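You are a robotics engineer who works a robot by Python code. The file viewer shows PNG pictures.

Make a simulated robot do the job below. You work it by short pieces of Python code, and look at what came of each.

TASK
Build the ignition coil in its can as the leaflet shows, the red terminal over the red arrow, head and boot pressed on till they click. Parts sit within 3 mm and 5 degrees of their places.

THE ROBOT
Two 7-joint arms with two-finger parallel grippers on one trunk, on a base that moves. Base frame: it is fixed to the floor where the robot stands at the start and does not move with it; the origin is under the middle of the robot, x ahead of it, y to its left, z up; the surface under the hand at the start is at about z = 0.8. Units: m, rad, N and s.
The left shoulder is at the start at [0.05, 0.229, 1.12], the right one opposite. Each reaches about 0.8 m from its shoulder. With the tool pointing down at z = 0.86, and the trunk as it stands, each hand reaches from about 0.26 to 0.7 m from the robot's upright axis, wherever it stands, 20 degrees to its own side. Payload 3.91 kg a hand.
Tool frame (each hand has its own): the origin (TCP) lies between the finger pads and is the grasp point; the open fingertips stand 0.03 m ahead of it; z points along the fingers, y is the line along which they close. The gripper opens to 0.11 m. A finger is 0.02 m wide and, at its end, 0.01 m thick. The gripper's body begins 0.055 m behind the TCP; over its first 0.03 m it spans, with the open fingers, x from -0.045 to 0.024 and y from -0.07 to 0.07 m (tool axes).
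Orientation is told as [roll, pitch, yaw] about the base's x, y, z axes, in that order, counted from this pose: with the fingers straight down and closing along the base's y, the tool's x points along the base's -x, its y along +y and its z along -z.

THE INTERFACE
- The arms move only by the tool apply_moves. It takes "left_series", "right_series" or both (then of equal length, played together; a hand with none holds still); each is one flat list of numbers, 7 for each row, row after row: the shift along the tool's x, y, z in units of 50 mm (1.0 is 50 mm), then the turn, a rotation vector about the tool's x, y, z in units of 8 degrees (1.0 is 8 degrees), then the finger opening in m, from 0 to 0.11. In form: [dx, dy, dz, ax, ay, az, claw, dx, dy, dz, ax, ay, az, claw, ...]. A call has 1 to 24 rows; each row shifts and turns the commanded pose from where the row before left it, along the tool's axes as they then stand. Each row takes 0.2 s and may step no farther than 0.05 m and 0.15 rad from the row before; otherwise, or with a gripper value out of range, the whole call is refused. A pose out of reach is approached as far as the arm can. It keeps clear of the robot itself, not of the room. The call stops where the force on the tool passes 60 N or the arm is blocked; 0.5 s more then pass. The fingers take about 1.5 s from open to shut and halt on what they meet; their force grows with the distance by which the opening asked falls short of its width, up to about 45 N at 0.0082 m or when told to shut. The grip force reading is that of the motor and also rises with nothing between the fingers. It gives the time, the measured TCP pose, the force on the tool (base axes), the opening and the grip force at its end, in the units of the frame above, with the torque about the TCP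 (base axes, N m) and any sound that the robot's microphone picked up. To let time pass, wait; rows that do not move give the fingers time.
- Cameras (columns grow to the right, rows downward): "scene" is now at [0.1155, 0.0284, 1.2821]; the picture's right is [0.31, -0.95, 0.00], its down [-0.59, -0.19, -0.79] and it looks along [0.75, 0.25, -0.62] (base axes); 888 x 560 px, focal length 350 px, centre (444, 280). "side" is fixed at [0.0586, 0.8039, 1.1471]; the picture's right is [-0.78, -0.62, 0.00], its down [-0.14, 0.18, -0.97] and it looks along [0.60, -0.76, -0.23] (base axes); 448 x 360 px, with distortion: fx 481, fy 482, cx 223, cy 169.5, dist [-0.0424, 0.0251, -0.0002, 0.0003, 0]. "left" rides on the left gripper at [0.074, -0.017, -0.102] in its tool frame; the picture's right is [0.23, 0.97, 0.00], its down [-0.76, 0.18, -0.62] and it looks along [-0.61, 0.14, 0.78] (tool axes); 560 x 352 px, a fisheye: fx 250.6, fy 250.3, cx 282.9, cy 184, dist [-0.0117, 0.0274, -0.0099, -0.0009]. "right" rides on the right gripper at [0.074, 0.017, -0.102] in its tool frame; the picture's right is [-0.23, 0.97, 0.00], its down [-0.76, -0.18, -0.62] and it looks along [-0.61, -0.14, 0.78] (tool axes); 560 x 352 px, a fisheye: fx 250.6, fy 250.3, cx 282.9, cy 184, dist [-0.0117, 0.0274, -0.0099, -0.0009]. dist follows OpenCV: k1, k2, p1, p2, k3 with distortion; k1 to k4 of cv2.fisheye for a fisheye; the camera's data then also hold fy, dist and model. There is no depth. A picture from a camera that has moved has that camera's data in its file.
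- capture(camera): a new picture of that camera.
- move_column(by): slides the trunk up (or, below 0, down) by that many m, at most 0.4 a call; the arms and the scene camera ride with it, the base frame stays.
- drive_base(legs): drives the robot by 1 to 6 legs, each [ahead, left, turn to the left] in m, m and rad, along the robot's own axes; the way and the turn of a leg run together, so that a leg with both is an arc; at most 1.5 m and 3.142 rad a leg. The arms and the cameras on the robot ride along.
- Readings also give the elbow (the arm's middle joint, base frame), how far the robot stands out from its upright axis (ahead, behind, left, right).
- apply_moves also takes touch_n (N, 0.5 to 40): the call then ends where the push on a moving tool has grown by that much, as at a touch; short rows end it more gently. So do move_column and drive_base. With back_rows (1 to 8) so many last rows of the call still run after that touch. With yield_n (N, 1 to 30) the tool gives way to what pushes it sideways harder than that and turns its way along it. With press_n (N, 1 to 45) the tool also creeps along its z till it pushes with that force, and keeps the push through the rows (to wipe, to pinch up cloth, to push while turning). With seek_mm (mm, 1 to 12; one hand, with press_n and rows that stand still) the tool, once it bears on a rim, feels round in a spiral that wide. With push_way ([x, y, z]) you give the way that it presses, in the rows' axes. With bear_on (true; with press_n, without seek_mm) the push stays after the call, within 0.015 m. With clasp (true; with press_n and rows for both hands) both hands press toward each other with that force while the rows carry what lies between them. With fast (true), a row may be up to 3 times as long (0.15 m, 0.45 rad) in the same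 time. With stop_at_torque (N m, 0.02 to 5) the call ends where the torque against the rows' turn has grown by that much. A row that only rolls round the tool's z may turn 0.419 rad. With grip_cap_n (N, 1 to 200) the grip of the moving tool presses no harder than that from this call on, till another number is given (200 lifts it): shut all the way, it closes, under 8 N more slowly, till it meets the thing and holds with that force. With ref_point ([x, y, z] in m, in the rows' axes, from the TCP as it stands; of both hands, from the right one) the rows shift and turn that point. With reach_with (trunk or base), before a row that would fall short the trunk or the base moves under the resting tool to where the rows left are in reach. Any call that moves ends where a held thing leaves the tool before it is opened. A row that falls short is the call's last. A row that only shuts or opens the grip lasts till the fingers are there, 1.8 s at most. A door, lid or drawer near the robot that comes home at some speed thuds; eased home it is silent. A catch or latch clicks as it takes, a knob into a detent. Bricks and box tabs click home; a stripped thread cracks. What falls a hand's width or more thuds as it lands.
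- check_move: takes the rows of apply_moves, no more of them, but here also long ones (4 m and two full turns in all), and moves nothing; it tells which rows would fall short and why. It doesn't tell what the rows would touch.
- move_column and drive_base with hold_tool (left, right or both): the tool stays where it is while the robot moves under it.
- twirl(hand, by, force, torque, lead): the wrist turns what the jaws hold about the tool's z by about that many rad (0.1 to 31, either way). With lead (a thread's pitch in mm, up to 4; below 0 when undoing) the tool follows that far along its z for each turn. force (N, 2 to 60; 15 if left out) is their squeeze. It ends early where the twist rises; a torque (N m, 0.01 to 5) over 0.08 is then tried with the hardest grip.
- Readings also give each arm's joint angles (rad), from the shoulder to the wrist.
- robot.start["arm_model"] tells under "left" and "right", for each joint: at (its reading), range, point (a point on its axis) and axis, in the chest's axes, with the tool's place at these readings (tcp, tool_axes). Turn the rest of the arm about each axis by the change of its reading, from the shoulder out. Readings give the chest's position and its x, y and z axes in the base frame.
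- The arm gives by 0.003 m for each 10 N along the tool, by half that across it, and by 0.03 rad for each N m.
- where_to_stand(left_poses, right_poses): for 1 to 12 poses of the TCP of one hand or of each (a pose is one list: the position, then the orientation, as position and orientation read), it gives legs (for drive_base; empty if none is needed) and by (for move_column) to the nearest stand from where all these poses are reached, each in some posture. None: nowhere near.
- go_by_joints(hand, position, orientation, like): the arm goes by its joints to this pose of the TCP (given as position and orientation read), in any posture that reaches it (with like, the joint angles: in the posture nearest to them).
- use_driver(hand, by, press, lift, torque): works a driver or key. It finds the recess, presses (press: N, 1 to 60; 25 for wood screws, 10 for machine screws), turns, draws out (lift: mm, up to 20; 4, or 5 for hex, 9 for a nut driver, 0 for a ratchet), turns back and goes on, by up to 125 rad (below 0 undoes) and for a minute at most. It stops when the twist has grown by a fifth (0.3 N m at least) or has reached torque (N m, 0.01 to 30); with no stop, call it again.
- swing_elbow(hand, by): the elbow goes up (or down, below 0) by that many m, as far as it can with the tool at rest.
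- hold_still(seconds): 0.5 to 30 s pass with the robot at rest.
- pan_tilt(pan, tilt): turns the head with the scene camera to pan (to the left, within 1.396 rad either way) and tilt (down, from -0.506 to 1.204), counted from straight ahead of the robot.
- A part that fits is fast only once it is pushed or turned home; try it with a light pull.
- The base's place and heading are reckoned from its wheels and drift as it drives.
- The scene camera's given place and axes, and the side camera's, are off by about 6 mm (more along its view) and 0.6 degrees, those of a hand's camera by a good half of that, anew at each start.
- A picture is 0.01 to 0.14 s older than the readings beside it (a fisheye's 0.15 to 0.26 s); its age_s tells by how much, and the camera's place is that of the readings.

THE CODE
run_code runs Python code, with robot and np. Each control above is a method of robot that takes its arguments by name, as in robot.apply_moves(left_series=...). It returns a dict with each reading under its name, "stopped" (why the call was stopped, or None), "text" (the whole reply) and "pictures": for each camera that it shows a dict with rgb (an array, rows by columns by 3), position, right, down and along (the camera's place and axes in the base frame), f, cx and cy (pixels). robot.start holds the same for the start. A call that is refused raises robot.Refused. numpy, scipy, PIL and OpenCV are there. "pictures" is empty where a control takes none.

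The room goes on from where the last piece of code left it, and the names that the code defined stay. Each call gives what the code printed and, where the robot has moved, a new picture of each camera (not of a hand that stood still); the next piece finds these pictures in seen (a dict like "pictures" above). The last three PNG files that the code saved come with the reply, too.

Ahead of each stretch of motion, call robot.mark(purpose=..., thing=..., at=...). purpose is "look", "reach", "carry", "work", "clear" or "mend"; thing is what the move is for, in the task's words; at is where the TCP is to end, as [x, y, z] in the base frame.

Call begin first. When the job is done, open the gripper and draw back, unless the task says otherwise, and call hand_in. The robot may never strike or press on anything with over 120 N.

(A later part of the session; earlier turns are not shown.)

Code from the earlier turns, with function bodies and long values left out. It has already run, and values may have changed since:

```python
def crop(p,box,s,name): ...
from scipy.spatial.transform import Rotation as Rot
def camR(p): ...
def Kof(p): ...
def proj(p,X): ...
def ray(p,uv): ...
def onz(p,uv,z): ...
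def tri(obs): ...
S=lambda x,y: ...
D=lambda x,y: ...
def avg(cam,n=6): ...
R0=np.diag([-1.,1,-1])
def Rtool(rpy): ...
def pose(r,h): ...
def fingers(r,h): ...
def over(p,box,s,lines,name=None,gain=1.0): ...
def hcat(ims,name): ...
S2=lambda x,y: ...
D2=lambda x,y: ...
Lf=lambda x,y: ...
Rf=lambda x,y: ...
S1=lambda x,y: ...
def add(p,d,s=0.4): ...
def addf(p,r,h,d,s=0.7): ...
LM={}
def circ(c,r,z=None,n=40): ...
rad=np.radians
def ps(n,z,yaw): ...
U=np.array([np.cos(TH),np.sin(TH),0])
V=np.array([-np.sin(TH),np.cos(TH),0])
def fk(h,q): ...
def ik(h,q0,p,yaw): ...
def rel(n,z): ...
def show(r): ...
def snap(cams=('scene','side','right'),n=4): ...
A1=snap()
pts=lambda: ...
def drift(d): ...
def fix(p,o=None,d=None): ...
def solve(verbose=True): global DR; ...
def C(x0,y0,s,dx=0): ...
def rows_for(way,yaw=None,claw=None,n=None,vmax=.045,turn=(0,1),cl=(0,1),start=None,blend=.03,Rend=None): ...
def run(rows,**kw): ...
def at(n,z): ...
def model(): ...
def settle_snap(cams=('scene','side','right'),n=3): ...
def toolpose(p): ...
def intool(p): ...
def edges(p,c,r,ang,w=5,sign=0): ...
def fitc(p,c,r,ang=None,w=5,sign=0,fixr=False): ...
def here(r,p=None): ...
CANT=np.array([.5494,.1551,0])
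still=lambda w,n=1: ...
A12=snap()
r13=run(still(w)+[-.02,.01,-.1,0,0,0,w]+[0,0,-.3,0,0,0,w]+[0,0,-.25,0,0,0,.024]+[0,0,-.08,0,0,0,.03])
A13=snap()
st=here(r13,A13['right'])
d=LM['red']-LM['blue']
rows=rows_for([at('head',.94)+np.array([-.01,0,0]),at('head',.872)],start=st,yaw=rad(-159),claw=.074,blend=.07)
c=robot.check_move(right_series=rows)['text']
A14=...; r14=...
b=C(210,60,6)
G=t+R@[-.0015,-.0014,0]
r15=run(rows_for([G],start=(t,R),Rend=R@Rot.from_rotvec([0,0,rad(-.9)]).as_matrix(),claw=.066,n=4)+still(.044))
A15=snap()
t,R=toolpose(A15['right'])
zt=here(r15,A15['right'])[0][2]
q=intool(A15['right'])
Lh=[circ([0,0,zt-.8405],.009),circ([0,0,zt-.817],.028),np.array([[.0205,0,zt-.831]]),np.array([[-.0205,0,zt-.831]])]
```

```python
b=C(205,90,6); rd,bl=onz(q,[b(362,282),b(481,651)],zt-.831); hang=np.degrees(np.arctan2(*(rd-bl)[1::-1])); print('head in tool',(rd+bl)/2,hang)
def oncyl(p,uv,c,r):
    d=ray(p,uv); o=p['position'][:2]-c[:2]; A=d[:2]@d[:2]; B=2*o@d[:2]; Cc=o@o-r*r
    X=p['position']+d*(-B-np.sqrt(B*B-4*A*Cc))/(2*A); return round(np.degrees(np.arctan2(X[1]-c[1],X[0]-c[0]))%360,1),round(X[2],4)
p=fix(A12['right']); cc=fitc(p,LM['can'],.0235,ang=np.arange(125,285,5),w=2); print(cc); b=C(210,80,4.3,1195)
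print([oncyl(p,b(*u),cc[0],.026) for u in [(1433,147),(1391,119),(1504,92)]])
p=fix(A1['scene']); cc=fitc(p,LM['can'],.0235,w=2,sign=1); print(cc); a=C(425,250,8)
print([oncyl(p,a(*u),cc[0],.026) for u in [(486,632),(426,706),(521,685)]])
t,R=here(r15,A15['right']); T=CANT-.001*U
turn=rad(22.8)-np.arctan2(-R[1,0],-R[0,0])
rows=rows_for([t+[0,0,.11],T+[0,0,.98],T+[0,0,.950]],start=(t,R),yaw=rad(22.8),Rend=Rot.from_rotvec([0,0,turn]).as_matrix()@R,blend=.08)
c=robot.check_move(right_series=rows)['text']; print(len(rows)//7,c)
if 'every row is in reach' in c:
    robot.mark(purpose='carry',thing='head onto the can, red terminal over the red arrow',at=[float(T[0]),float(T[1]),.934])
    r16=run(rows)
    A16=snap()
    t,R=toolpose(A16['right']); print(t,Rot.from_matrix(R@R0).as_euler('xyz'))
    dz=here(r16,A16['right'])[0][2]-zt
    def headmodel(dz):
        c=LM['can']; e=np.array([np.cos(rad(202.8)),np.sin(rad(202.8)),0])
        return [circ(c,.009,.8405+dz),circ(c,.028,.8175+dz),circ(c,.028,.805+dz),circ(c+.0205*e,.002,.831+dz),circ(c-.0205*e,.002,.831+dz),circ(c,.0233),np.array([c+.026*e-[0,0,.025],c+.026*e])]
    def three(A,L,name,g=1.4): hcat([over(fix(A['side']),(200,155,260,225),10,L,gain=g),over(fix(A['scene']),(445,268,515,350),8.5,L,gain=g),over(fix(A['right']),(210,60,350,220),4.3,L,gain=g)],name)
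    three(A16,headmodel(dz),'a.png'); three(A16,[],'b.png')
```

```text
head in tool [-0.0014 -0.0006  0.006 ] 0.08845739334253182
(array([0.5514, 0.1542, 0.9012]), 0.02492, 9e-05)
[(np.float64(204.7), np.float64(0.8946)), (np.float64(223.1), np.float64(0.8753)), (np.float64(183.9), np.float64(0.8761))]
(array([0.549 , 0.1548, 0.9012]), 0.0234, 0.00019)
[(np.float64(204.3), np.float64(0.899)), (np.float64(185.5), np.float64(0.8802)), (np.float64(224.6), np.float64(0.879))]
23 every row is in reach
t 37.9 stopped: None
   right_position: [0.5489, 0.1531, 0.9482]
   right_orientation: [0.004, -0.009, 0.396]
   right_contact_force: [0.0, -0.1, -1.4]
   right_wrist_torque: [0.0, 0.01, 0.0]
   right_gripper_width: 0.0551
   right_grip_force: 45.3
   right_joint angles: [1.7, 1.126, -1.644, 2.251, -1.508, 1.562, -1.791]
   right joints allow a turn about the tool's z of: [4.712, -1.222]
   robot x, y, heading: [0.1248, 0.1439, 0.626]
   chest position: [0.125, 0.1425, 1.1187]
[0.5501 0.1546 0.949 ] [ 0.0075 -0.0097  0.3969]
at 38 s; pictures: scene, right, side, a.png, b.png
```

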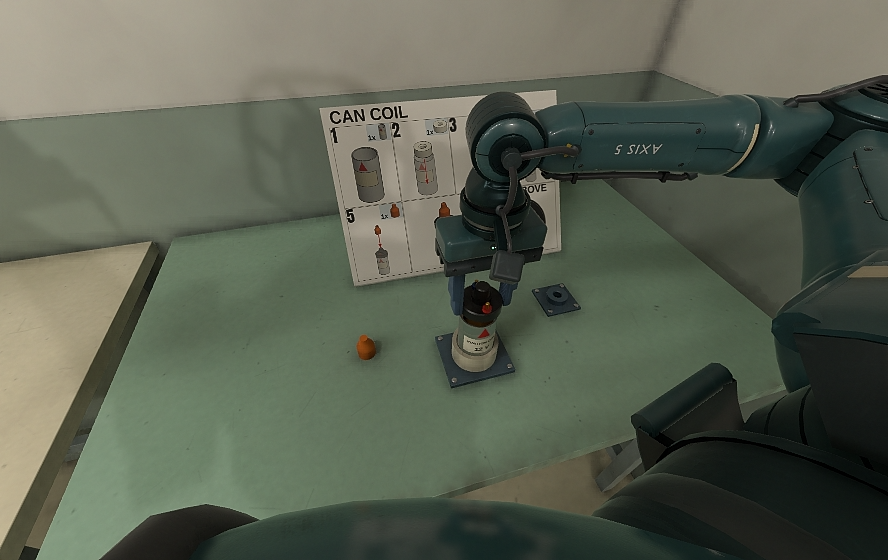

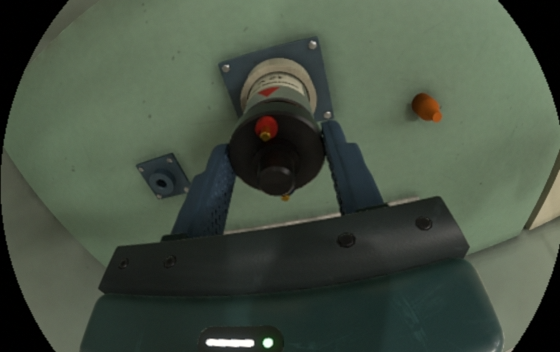

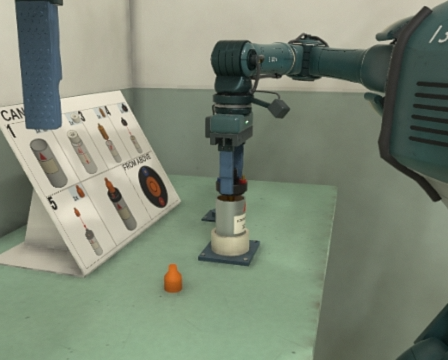

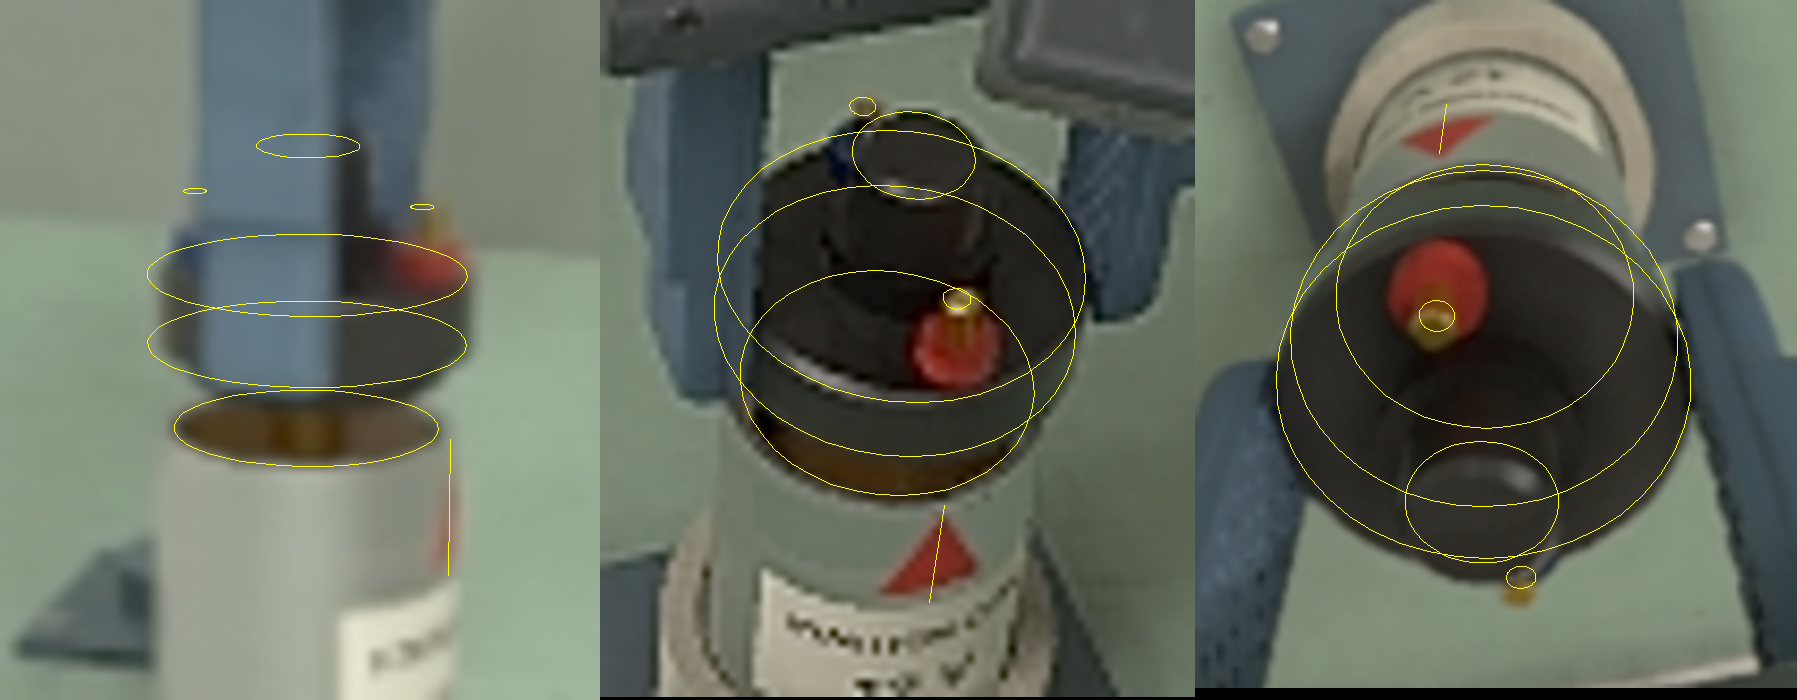

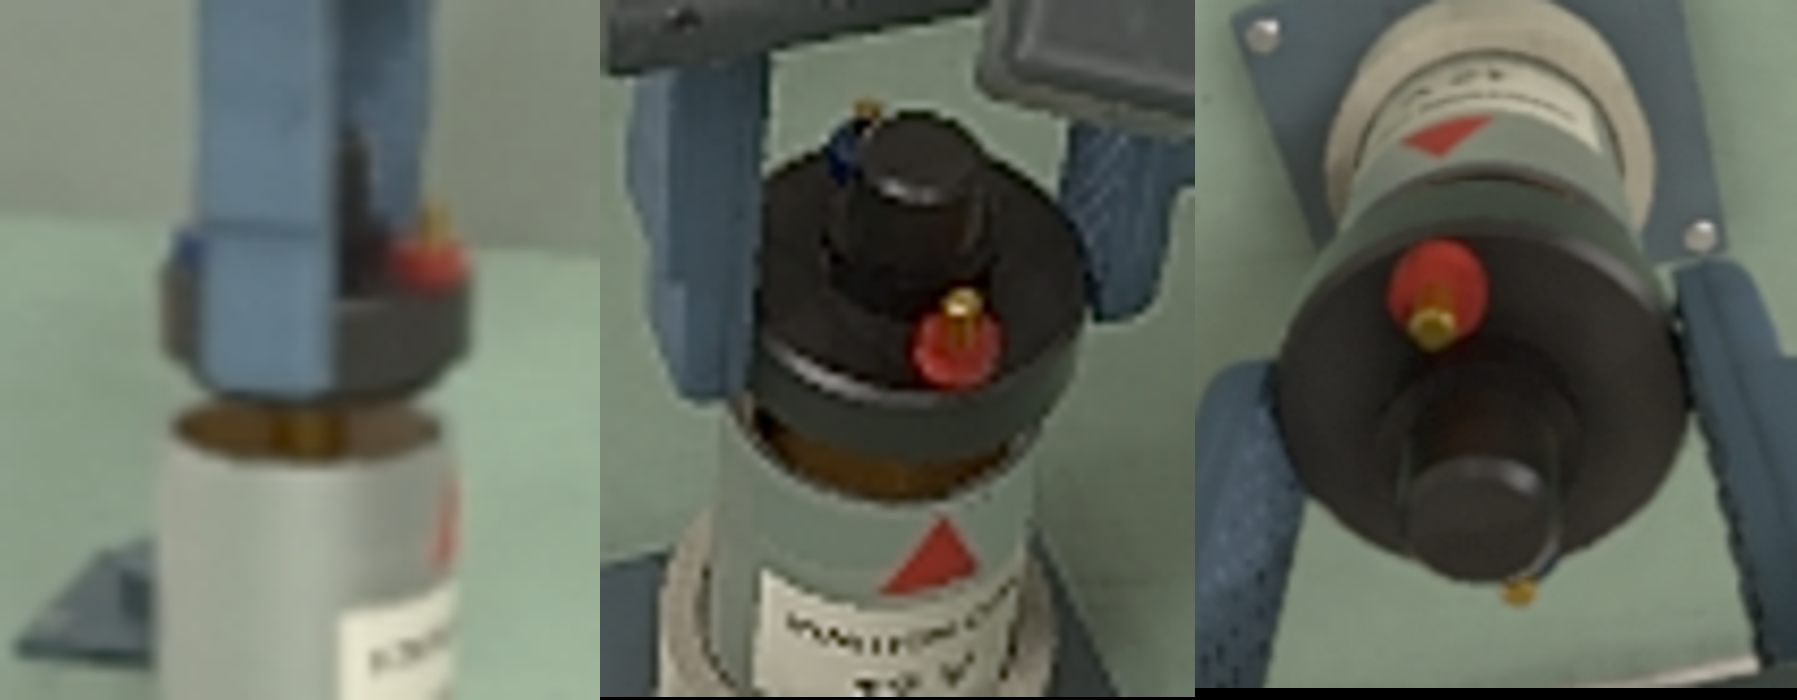

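```python
t,R=here(r16,A16['right']); w=.044
Rb=Rot.from_rotvec([0,0,rad(1.0)]).as_matrix()@Rot.from_rotvec(.004*V-.001*U).as_matrix()@R
rows=rows_for([t+[.0004,.0006,-.004]],start=(t,R),Rend=Rb,n=1)+[0,0,.06,0,0,0,w]*5
r17=run(rows,touch_n=6)
A17=snap(); t,R=here(r17,A17['right']); print(t)
three(A17,headmodel(t[2]-zt),'a.png'); three(A17,[],'b.png')
```

```text
t 39.8 stopped: stopped in row 6 (right hand): the force on the tool changed by as much as was asked; the commanded pose now lies on the row's line, as far along as the tool got
   right_position: [0.5496, 0.1545, 0.9348]
   right_orientation: [0.004, -0.008, 0.412]
   right_contact_force: [0.9, 0.0, -0.8]
   right_wrist_torque: [-0.02, -0.07, 0.05]
   right_gripper_width: 0.0551
   right_grip_force: 44.8
   right_joint angles: [1.689, 1.121, -1.689, 2.25, -1.545, 1.525, -1.805]
   right joints allow a turn about the tool's z of: [4.712, -1.047]
   robot x, y, heading: [0.1248, 0.1439, 0.626]
   chest position: [0.1252, 0.1426, 1.1192]
   heard: snap
   stopped in row 6 (right hand): the force on the tool changed by as much as was asked; the commanded pose now lies on the row's line, as far along as the tool got
[0.5497 0.1545 0.9339]
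at 40 s; pictures: scene, right, side, a.png, b.png
```

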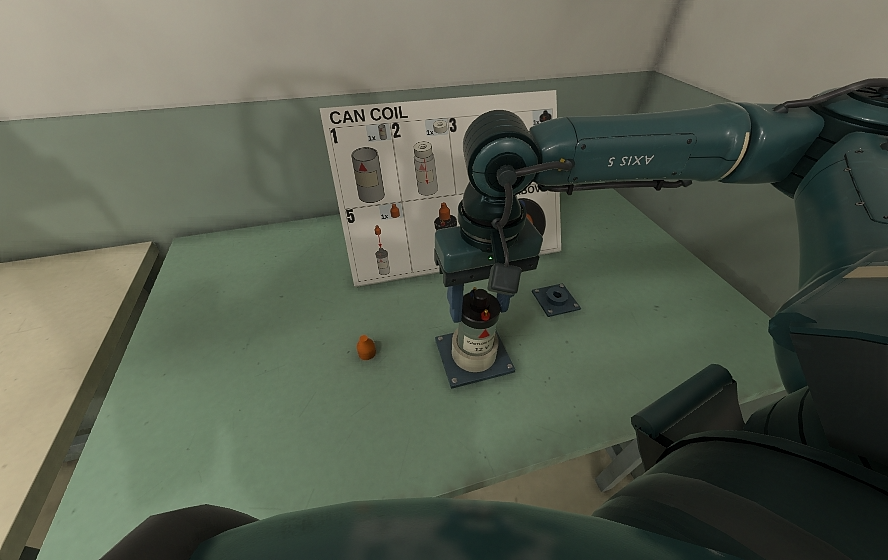

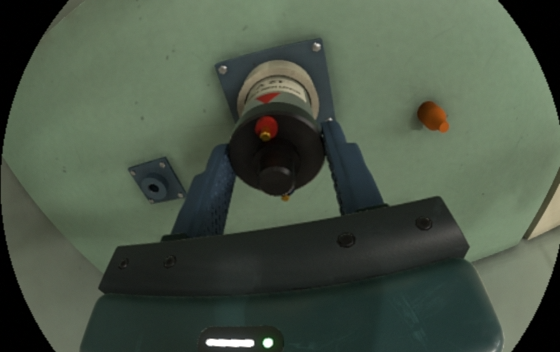

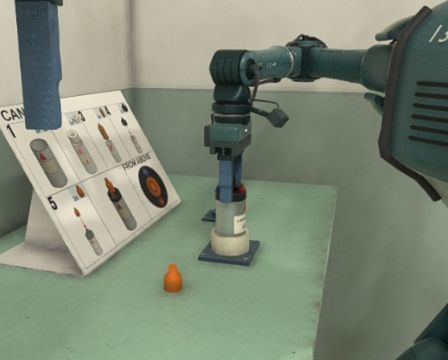

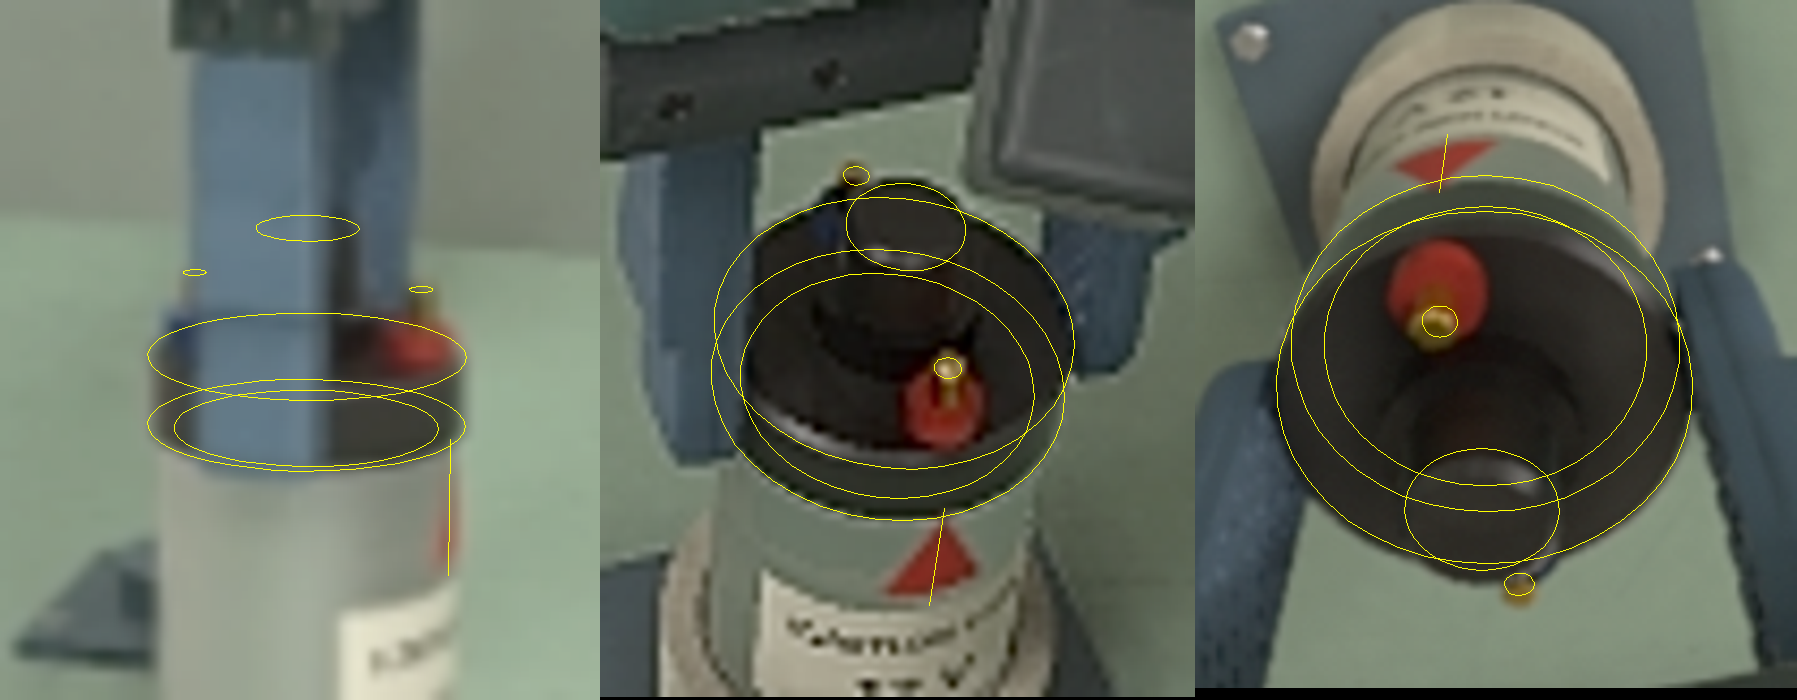

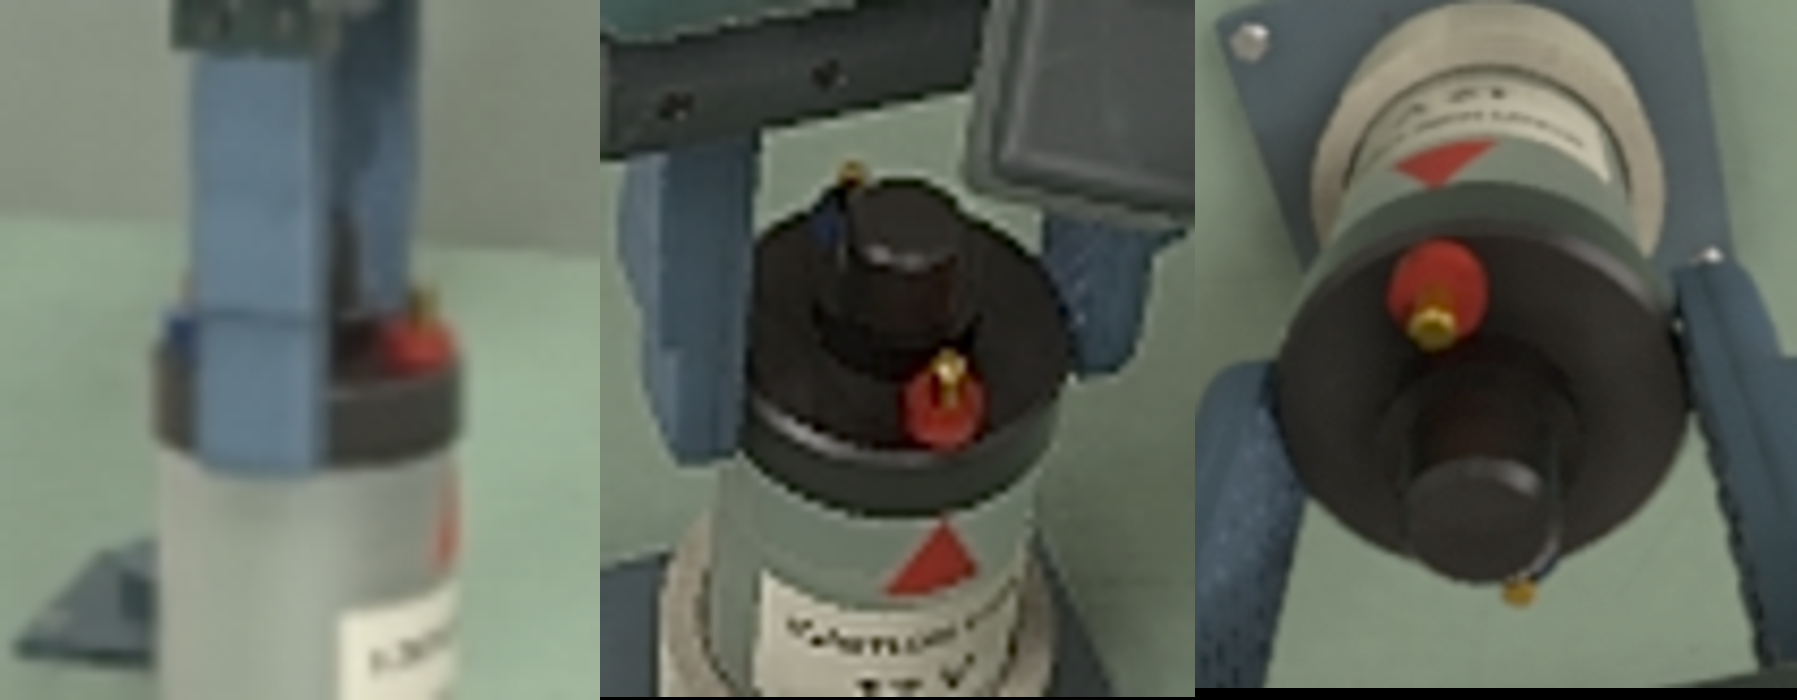

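```python
robot.mark(purpose='work',thing='head: press home, light pull',at=[.5497,.1545,.934])
r18=run(still(w,3),press_n=20)
```

```text
t 40.5 stopped: None
   right_position: [0.5496, 0.1546, 0.9347]
   right_orientation: [0.002, -0.013, 0.412]
   right_contact_force: [0.0, -2.7, 19.2]
   right_mean force: [0.57, -1.73, 13.07]
   right_wrist_torque: [-0.19, 0.03, 0.01]
   right_gripper_width: 0.0551
   right_grip_force: 44.9
   right_joint angles: [1.684, 1.121, -1.688, 2.246, -1.55, 1.524, -1.806]
   right joints allow a turn about the tool's z of: [4.712, -1.047]
   robot x, y, heading: [0.1248, 0.1439, 0.626]
   chest position: [0.1235, 0.1428, 1.12]
at 41 s; pictures: scene, side
```

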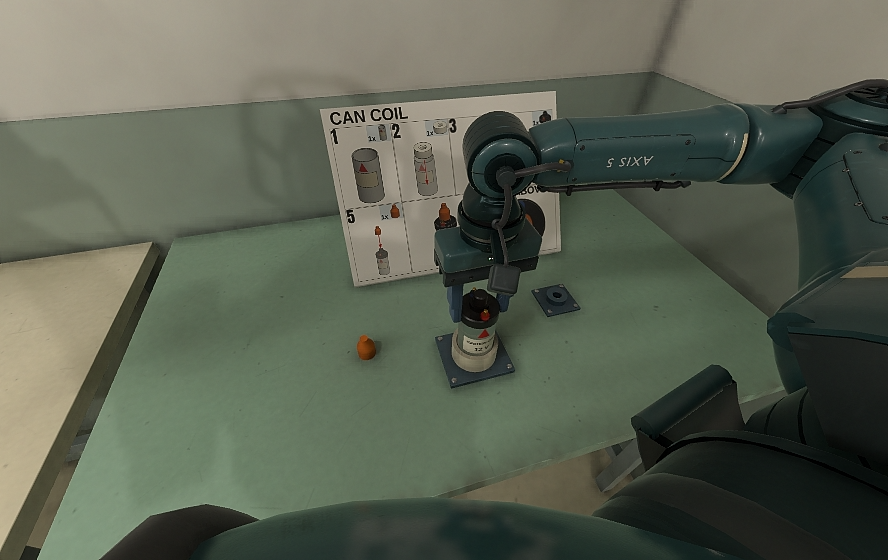

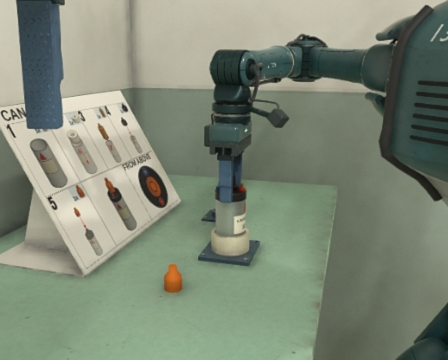

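```python
r19=run([0,0,-.04,0,0,0,w]+still(w,2))
```

```text
t 41.2 stopped: None
   right_position: [0.5497, 0.1547, 0.9347]
   right_orientation: [0.002, -0.011, 0.412]
   right_contact_force: [0.2, -2.3, 13.8]
   right_mean force: [0.09, -2.3, 14.66]
   right_wrist_torque: [-0.18, 0.0, -0.01]
   right_gripper_width: 0.0551
   right_grip_force: 45.5
   right_joint angles: [1.684, 1.121, -1.684, 2.246, -1.548, 1.525, -1.806]
   right joints allow a turn about the tool's z of: [4.712, -1.047]
   robot x, y, heading: [0.1248, 0.1439, 0.626]
   chest position: [0.1239, 0.1429, 1.1197]
at 41 s; pictures: scene, side
```

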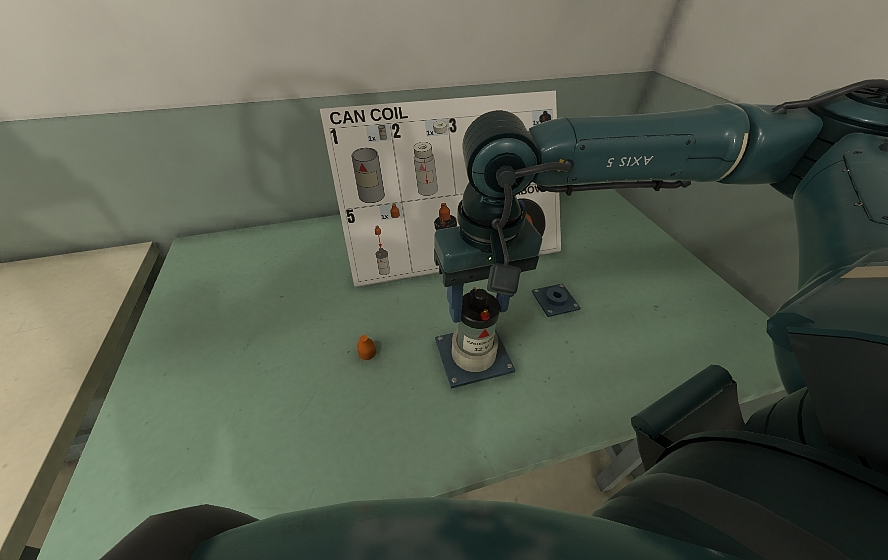

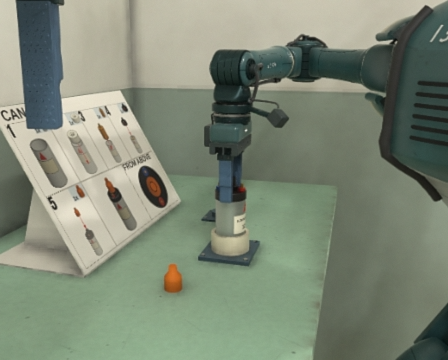

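```python
r19=run([0,0,-.09,0,0,0,w]+[0,0,-.06,0,0,0,w]+still(w,2))
A19=snap(); three(A19,[],'b.png')
```

```text
t 42.1 stopped: None
   right_position: [0.5495, 0.1545, 0.9348]
   right_orientation: [0.002, -0.007, 0.412]
   right_contact_force: [0.6, -0.8, -3.3]
   right_mean force: [0.65, 0.02, -3.09]
   right_wrist_torque: [0.01, -0.15, 0.01]
   right_gripper_width: 0.0551
   right_grip_force: 44.6
   right_joint angles: [1.684, 1.121, -1.681, 2.248, -1.543, 1.529, -1.806]
   right joints allow a turn about the tool's z of: [4.712, -1.047]
   robot x, y, heading: [0.1248, 0.1439, 0.626]
   chest position: [0.1255, 0.142, 1.1206]
at 42 s; pictures: scene, side, b.png
```

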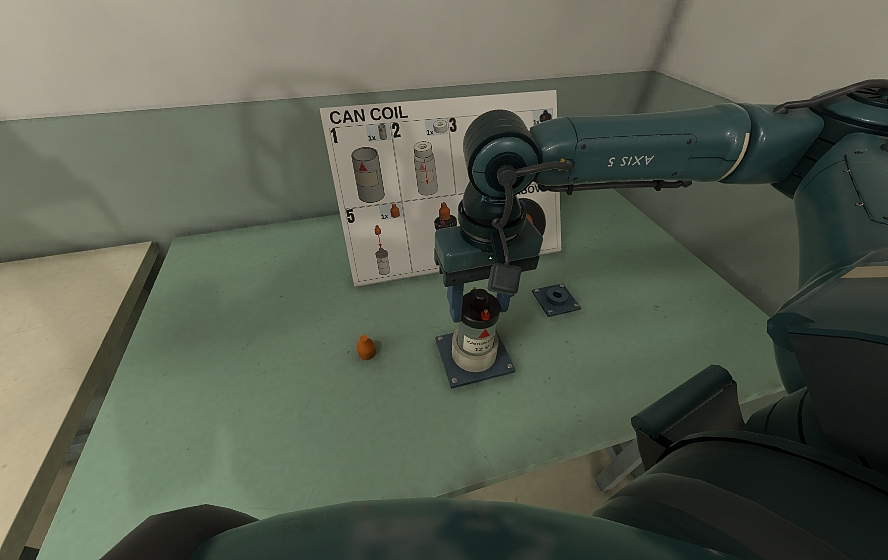

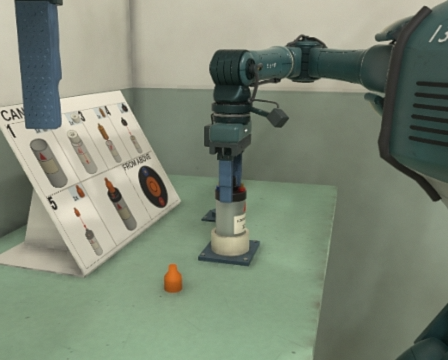

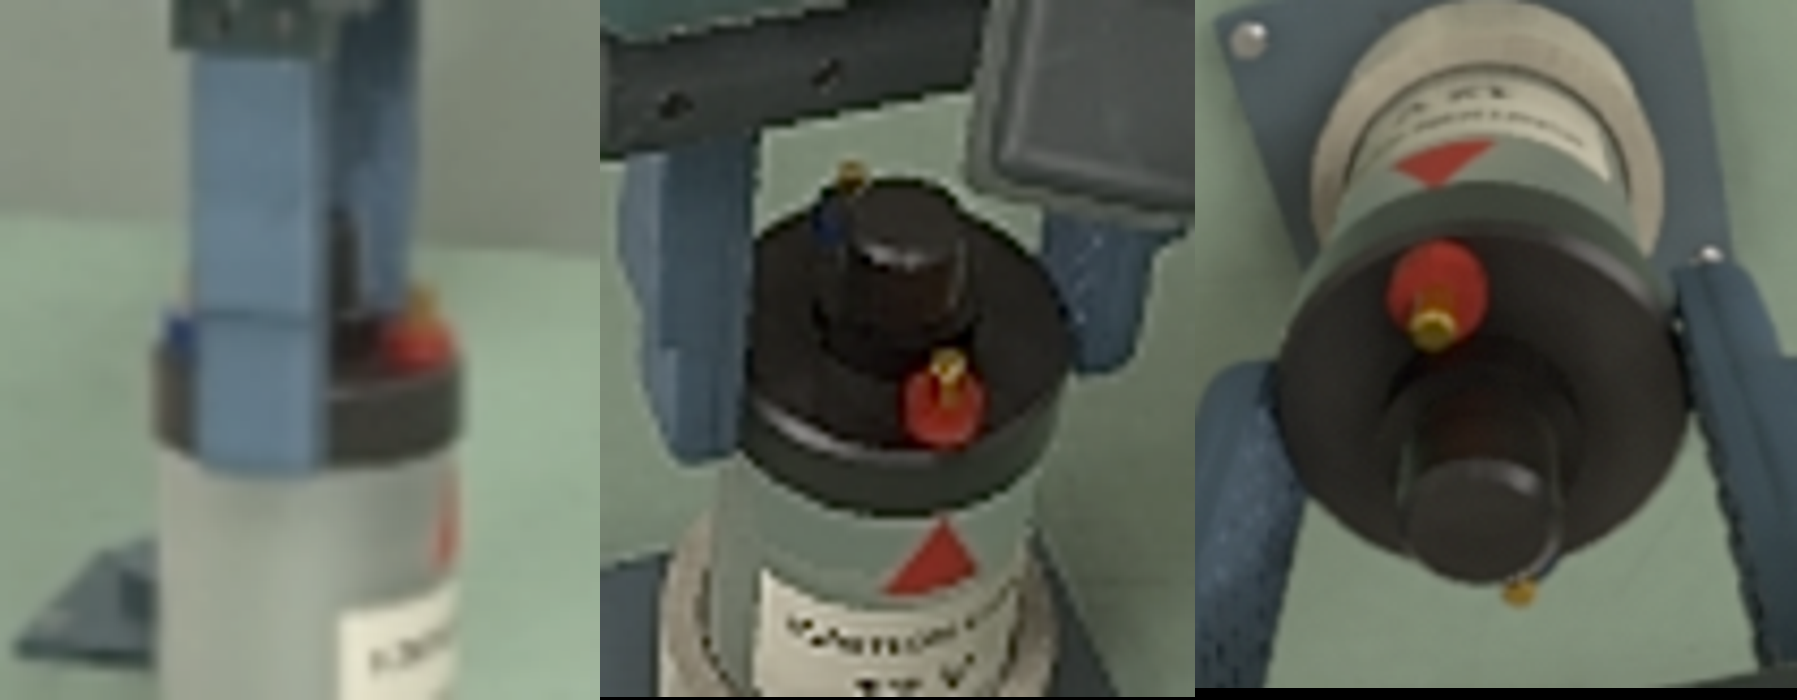

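```python
robot.mark(purpose='clear',thing='head',at=[.5495,.1545,.935])
t,R=here(r19,A19['right'])
r20=run(still(.068))
robot.mark(purpose='reach',thing='boot',at=at('boot',.834))
t=t+[0,0,.001]
r20=run(rows_for([t+[0,0,.07],at('boot',.975),at('boot',.872)],start=(t,R),yaw=rad(23.5),claw=.046,cl=(.35,1),blend=.05)+still(.046))
A20=snap(); t,R=here(r20,A20['right']); print(t)
Lb=[circ(LM['boot'],.0065),circ(LM['boot'],.014,.799),circ(LM['boot'],.014,.819)]
hcat([over(fix(A20['right']),(220,70,340,190),6,Lb),over(fix(A20['side']),(140,235,205,300),9,Lb),over(fix(A20['scene']),(335,305,395,365),9,Lb)],'a.png')
hcat([over(fix(A20['side']),(200,165,260,245),10,[],gain=1.4),over(fix(A20['scene']),(445,278,515,360),10,[],gain=1.4)],'b.png')
```

```text
t 42.7 stopped: None
   right_position: [0.5494, 0.1541, 0.9353]
   right_orientation: [0.004, -0.007, 0.412]
   right_contact_force: [0.3, -1.0, 0.2]
   right_mean force: [0.57, 0.37, -1.67]
   right_wrist_torque: [0.02, 0.01, 0.0]
   right_gripper_width: 0.0679
   right_grip_force: 0.1
   right_joint angles: [1.686, 1.121, -1.679, 2.248, -1.541, 1.531, -1.806]
   right joints allow a turn about the tool's z of: [4.712, -1.047]
   robot x, y, heading: [0.1248, 0.1439, 0.626]
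   chest position: [0.1252, 0.1419, 1.1208]
t 45.0 stopped: None
   right_position: [0.5319, 0.3189, 0.872]
   right_orientation: [0.009, 0.004, 0.409]
   right_contact_force: [-0.3, -0.6, 0.0]
   right_wrist_torque: [-0.01, -0.01, 0.04]
   right_gripper_width: 0.0478
   right_grip_force: 0.1
   right_joint angles: [1.555, 0.541, -1.731, 1.799, -1.618, 1.401, -1.665]
   right joints allow a turn about the tool's z of: [4.712, -1.222]
   robot x, y, heading: [0.1248, 0.1439, 0.626]
   chest position: [0.1255, 0.1412, 1.1189]
[0.5322 0.3198 0.872 ]
at 45 s; pictures: scene, right, side, a.png, b.png
```

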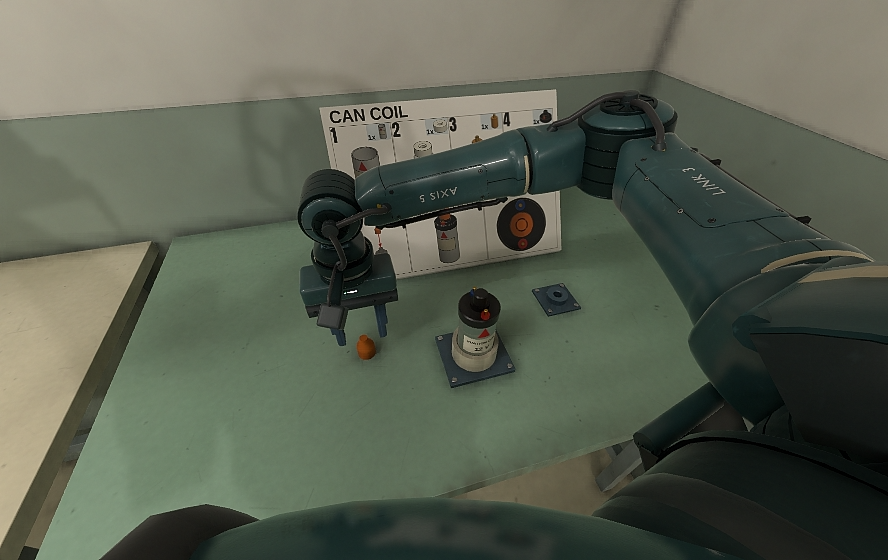

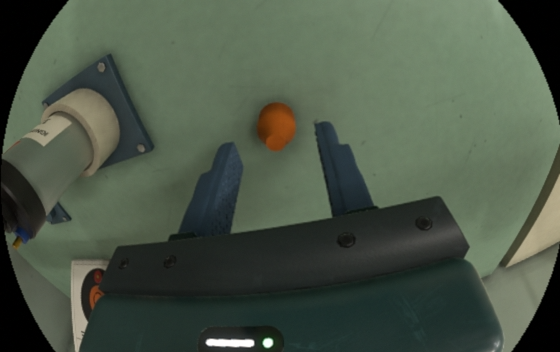

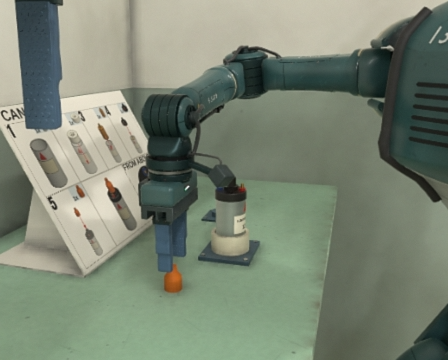

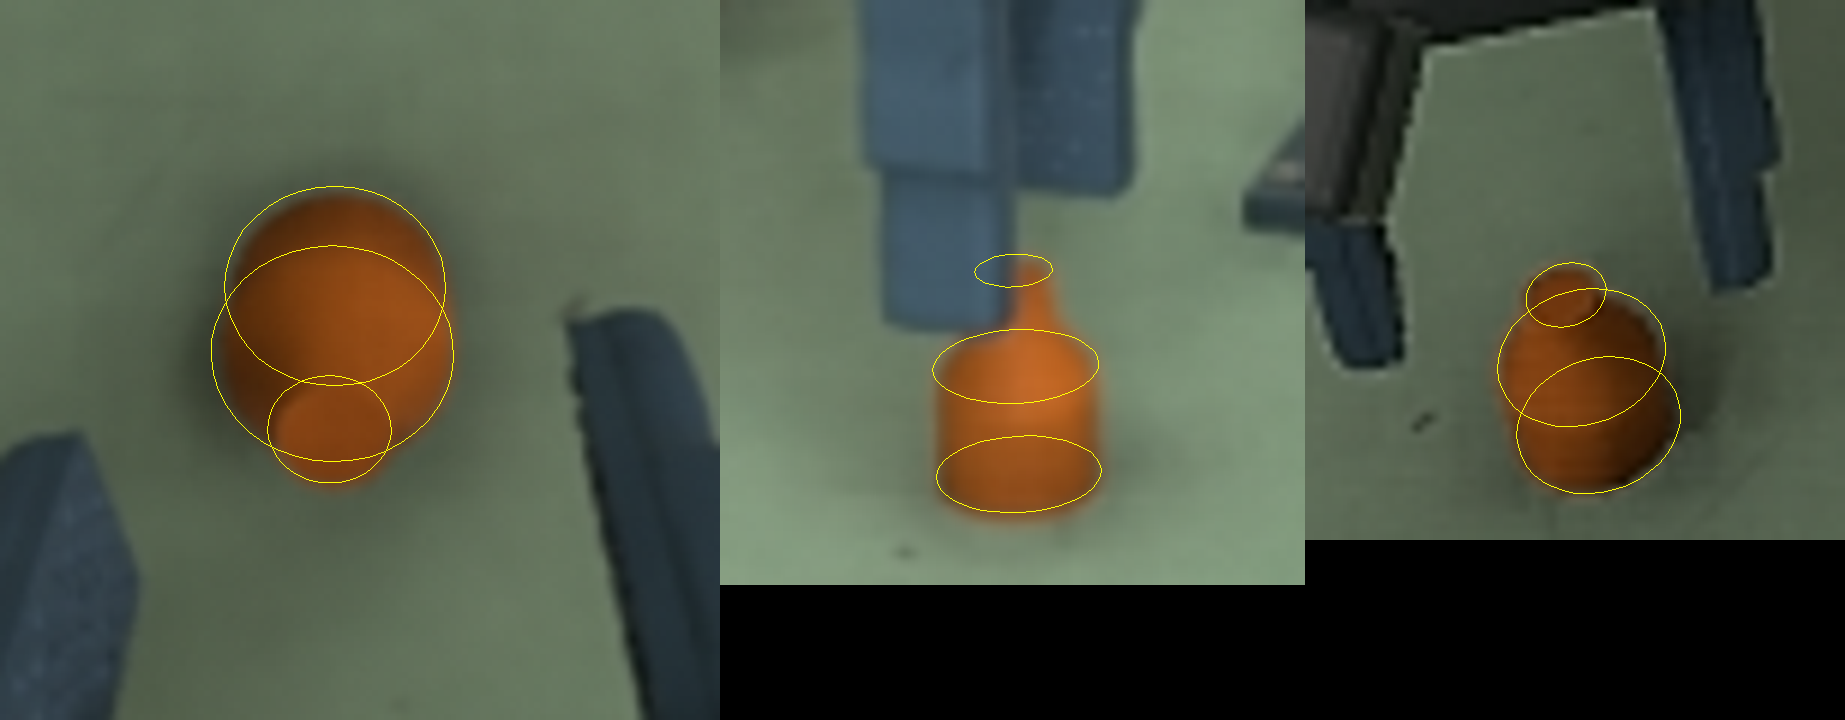

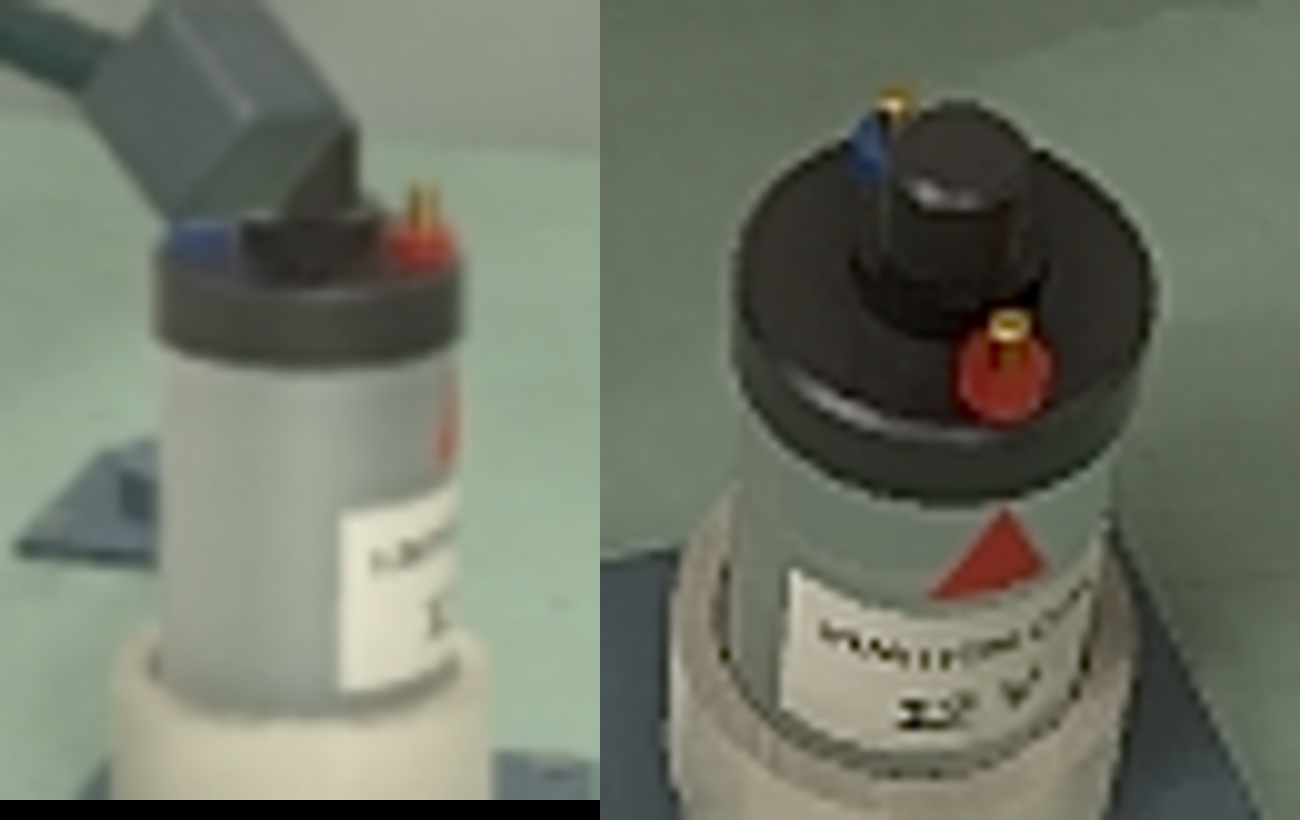

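```python
t,R=here(r20,A20['right'])
r21=run(rows_for([[.5329,.3197,.833]],start=(t,R),Rend=Rtool([.003,.001,.409]),claw=.038,n=4)+still(.018))
A21=snap(); t,R=here(r21,A21['right']); print(t); zb=t[2]
q=intool(A21['right'])
Lb=[circ([0,0,zb-.8364],.006),circ([0,0,zb-.7985],.0135),circ([0,0,zb-.819],.0135)]
hcat([over(q,(220,90,340,210),6,Lb),over(fix(A21['side']),(140,235,205,300),9,[])],'a.png')
```

```text
t 46.7 stopped: None
   right_position: [0.533, 0.3186, 0.8334]
   right_orientation: [-0.002, -0.001, 0.411]
   right_contact_force: [-0.5, 0.4, 0.0]
   right_wrist_torque: [-0.02, 0.01, 0.02]
   right_gripper_width: 0.026
   right_grip_force: 33.1
   right_joint angles: [1.501, 0.518, -1.791, 1.766, -1.686, 1.335, -1.66]
   right joints allow a turn about the tool's z of: [4.712, -1.222]
   robot x, y, heading: [0.1248, 0.1439, 0.626]
   chest position: [0.1253, 0.142, 1.1208]
[0.5332 0.3194 0.8327]
at 47 s; pictures: scene, right, side, a.png
```

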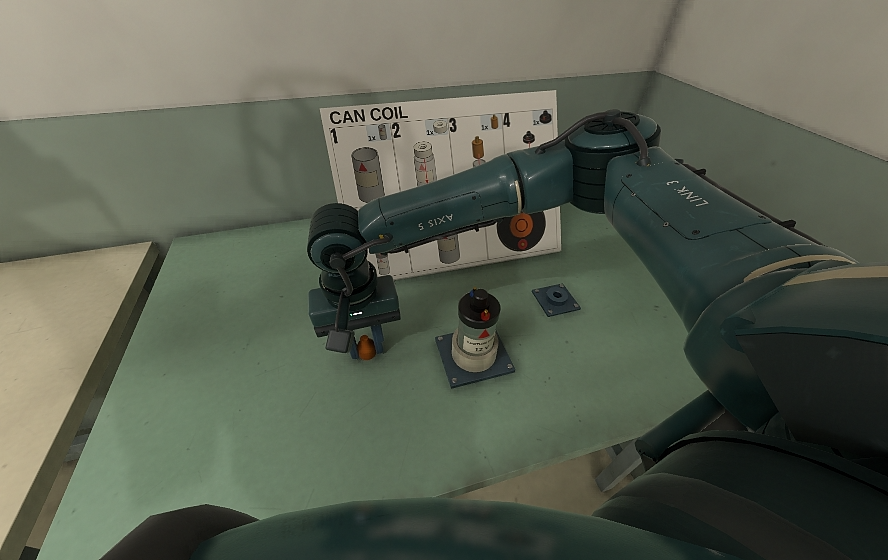

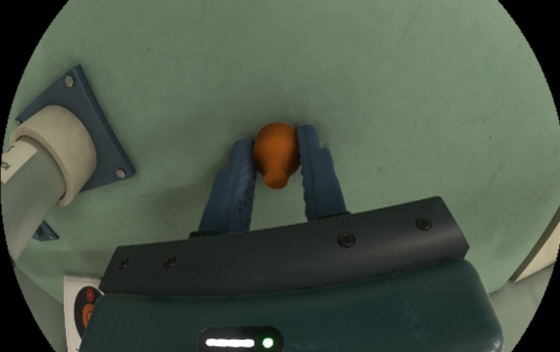

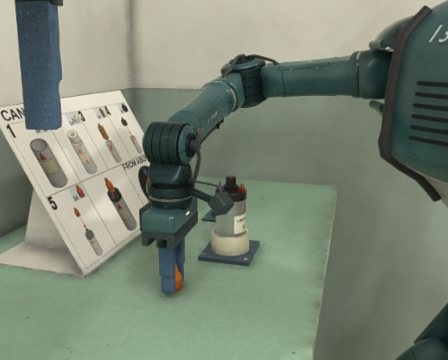

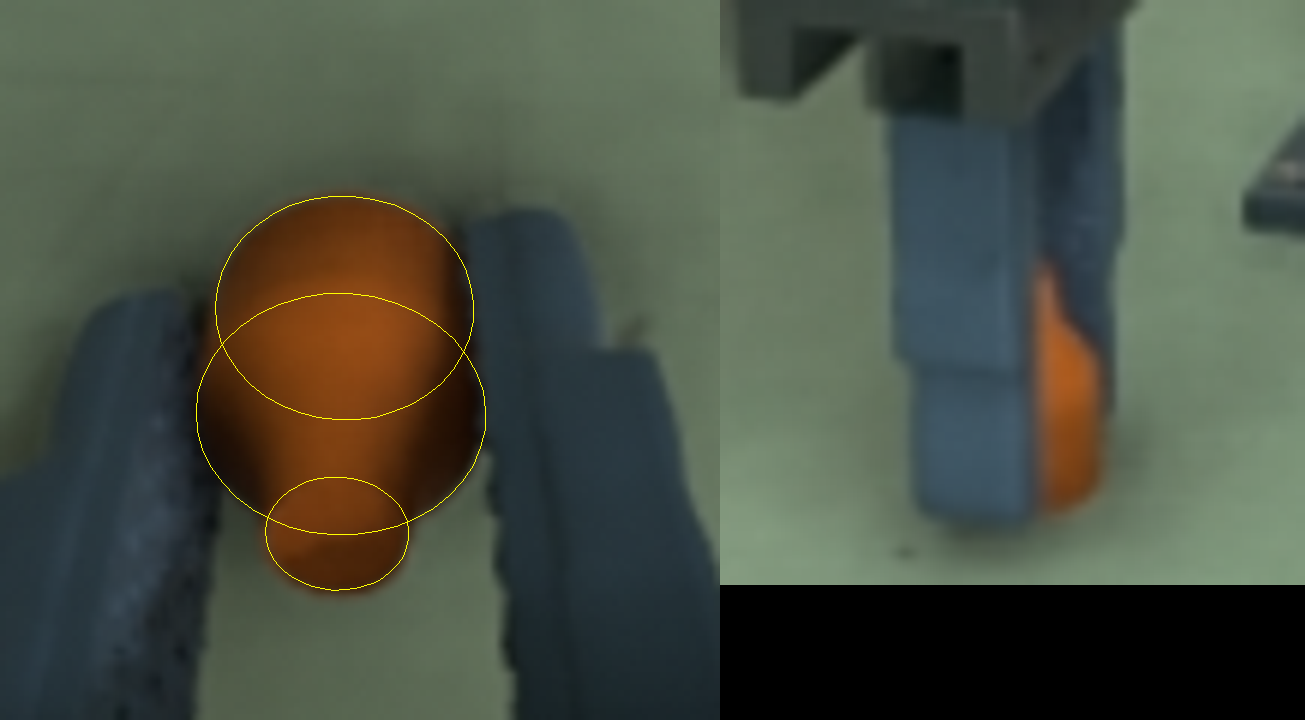

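```python
t,R=here(r21,A21['right']); T=np.array([.5499,.1549,0]); w=.018
robot.mark(purpose='carry',thing='boot onto the head',at=[.5499,.1549,.955])
r22=run(rows_for([t+[0,0,.165],T+[0,0,1.008],T+[0,0,.978]],start=(t,R),blend=.07)+still(w))
A22=snap(); t,R=here(r22,A22['right']); print(t)
def bootmodel(dz):
    c=LM['can']; return [circ(c,.006,.8364+dz),circ(c,.0135,.7985+dz),circ(c,.0135,.819+dz),circ(c,.009,.938),circ(c,.0275,.9145)]
def three(A,L,name,g=1.4): hcat([over(fix(A['side']),(200,145,260,215),10,L,gain=g),over(fix(A['scene']),(445,258,515,340),8.5,L,gain=g),over(fix(A['right']),(210,60,350,220),4.3,L,gain=g)],name)
three(A22,bootmodel(t[2]-zb),'a.png'); three(A22,[],'b.png')
```

```text
t 48.9 stopped: None
   right_position: [0.5495, 0.1545, 0.9772]
   right_orientation: [-0.004, 0.001, 0.411]
   right_contact_force: [0.1, -0.5, 0.6]
   right_wrist_torque: [0.03, 0.02, -0.01]
   right_gripper_width: 0.0257
   right_grip_force: 44.3
   right_joint angles: [1.749, 1.11, -1.597, 2.227, -1.428, 1.632, -1.808]
   right joints allow a turn about the tool's z of: [4.712, -1.047]
   robot x, y, heading: [0.1248, 0.144, 0.626]
   chest position: [0.1253, 0.1422, 1.1204]
[0.5498 0.1553 0.9767]
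at 49 s; pictures: scene, right, side, a.png, b.png
```

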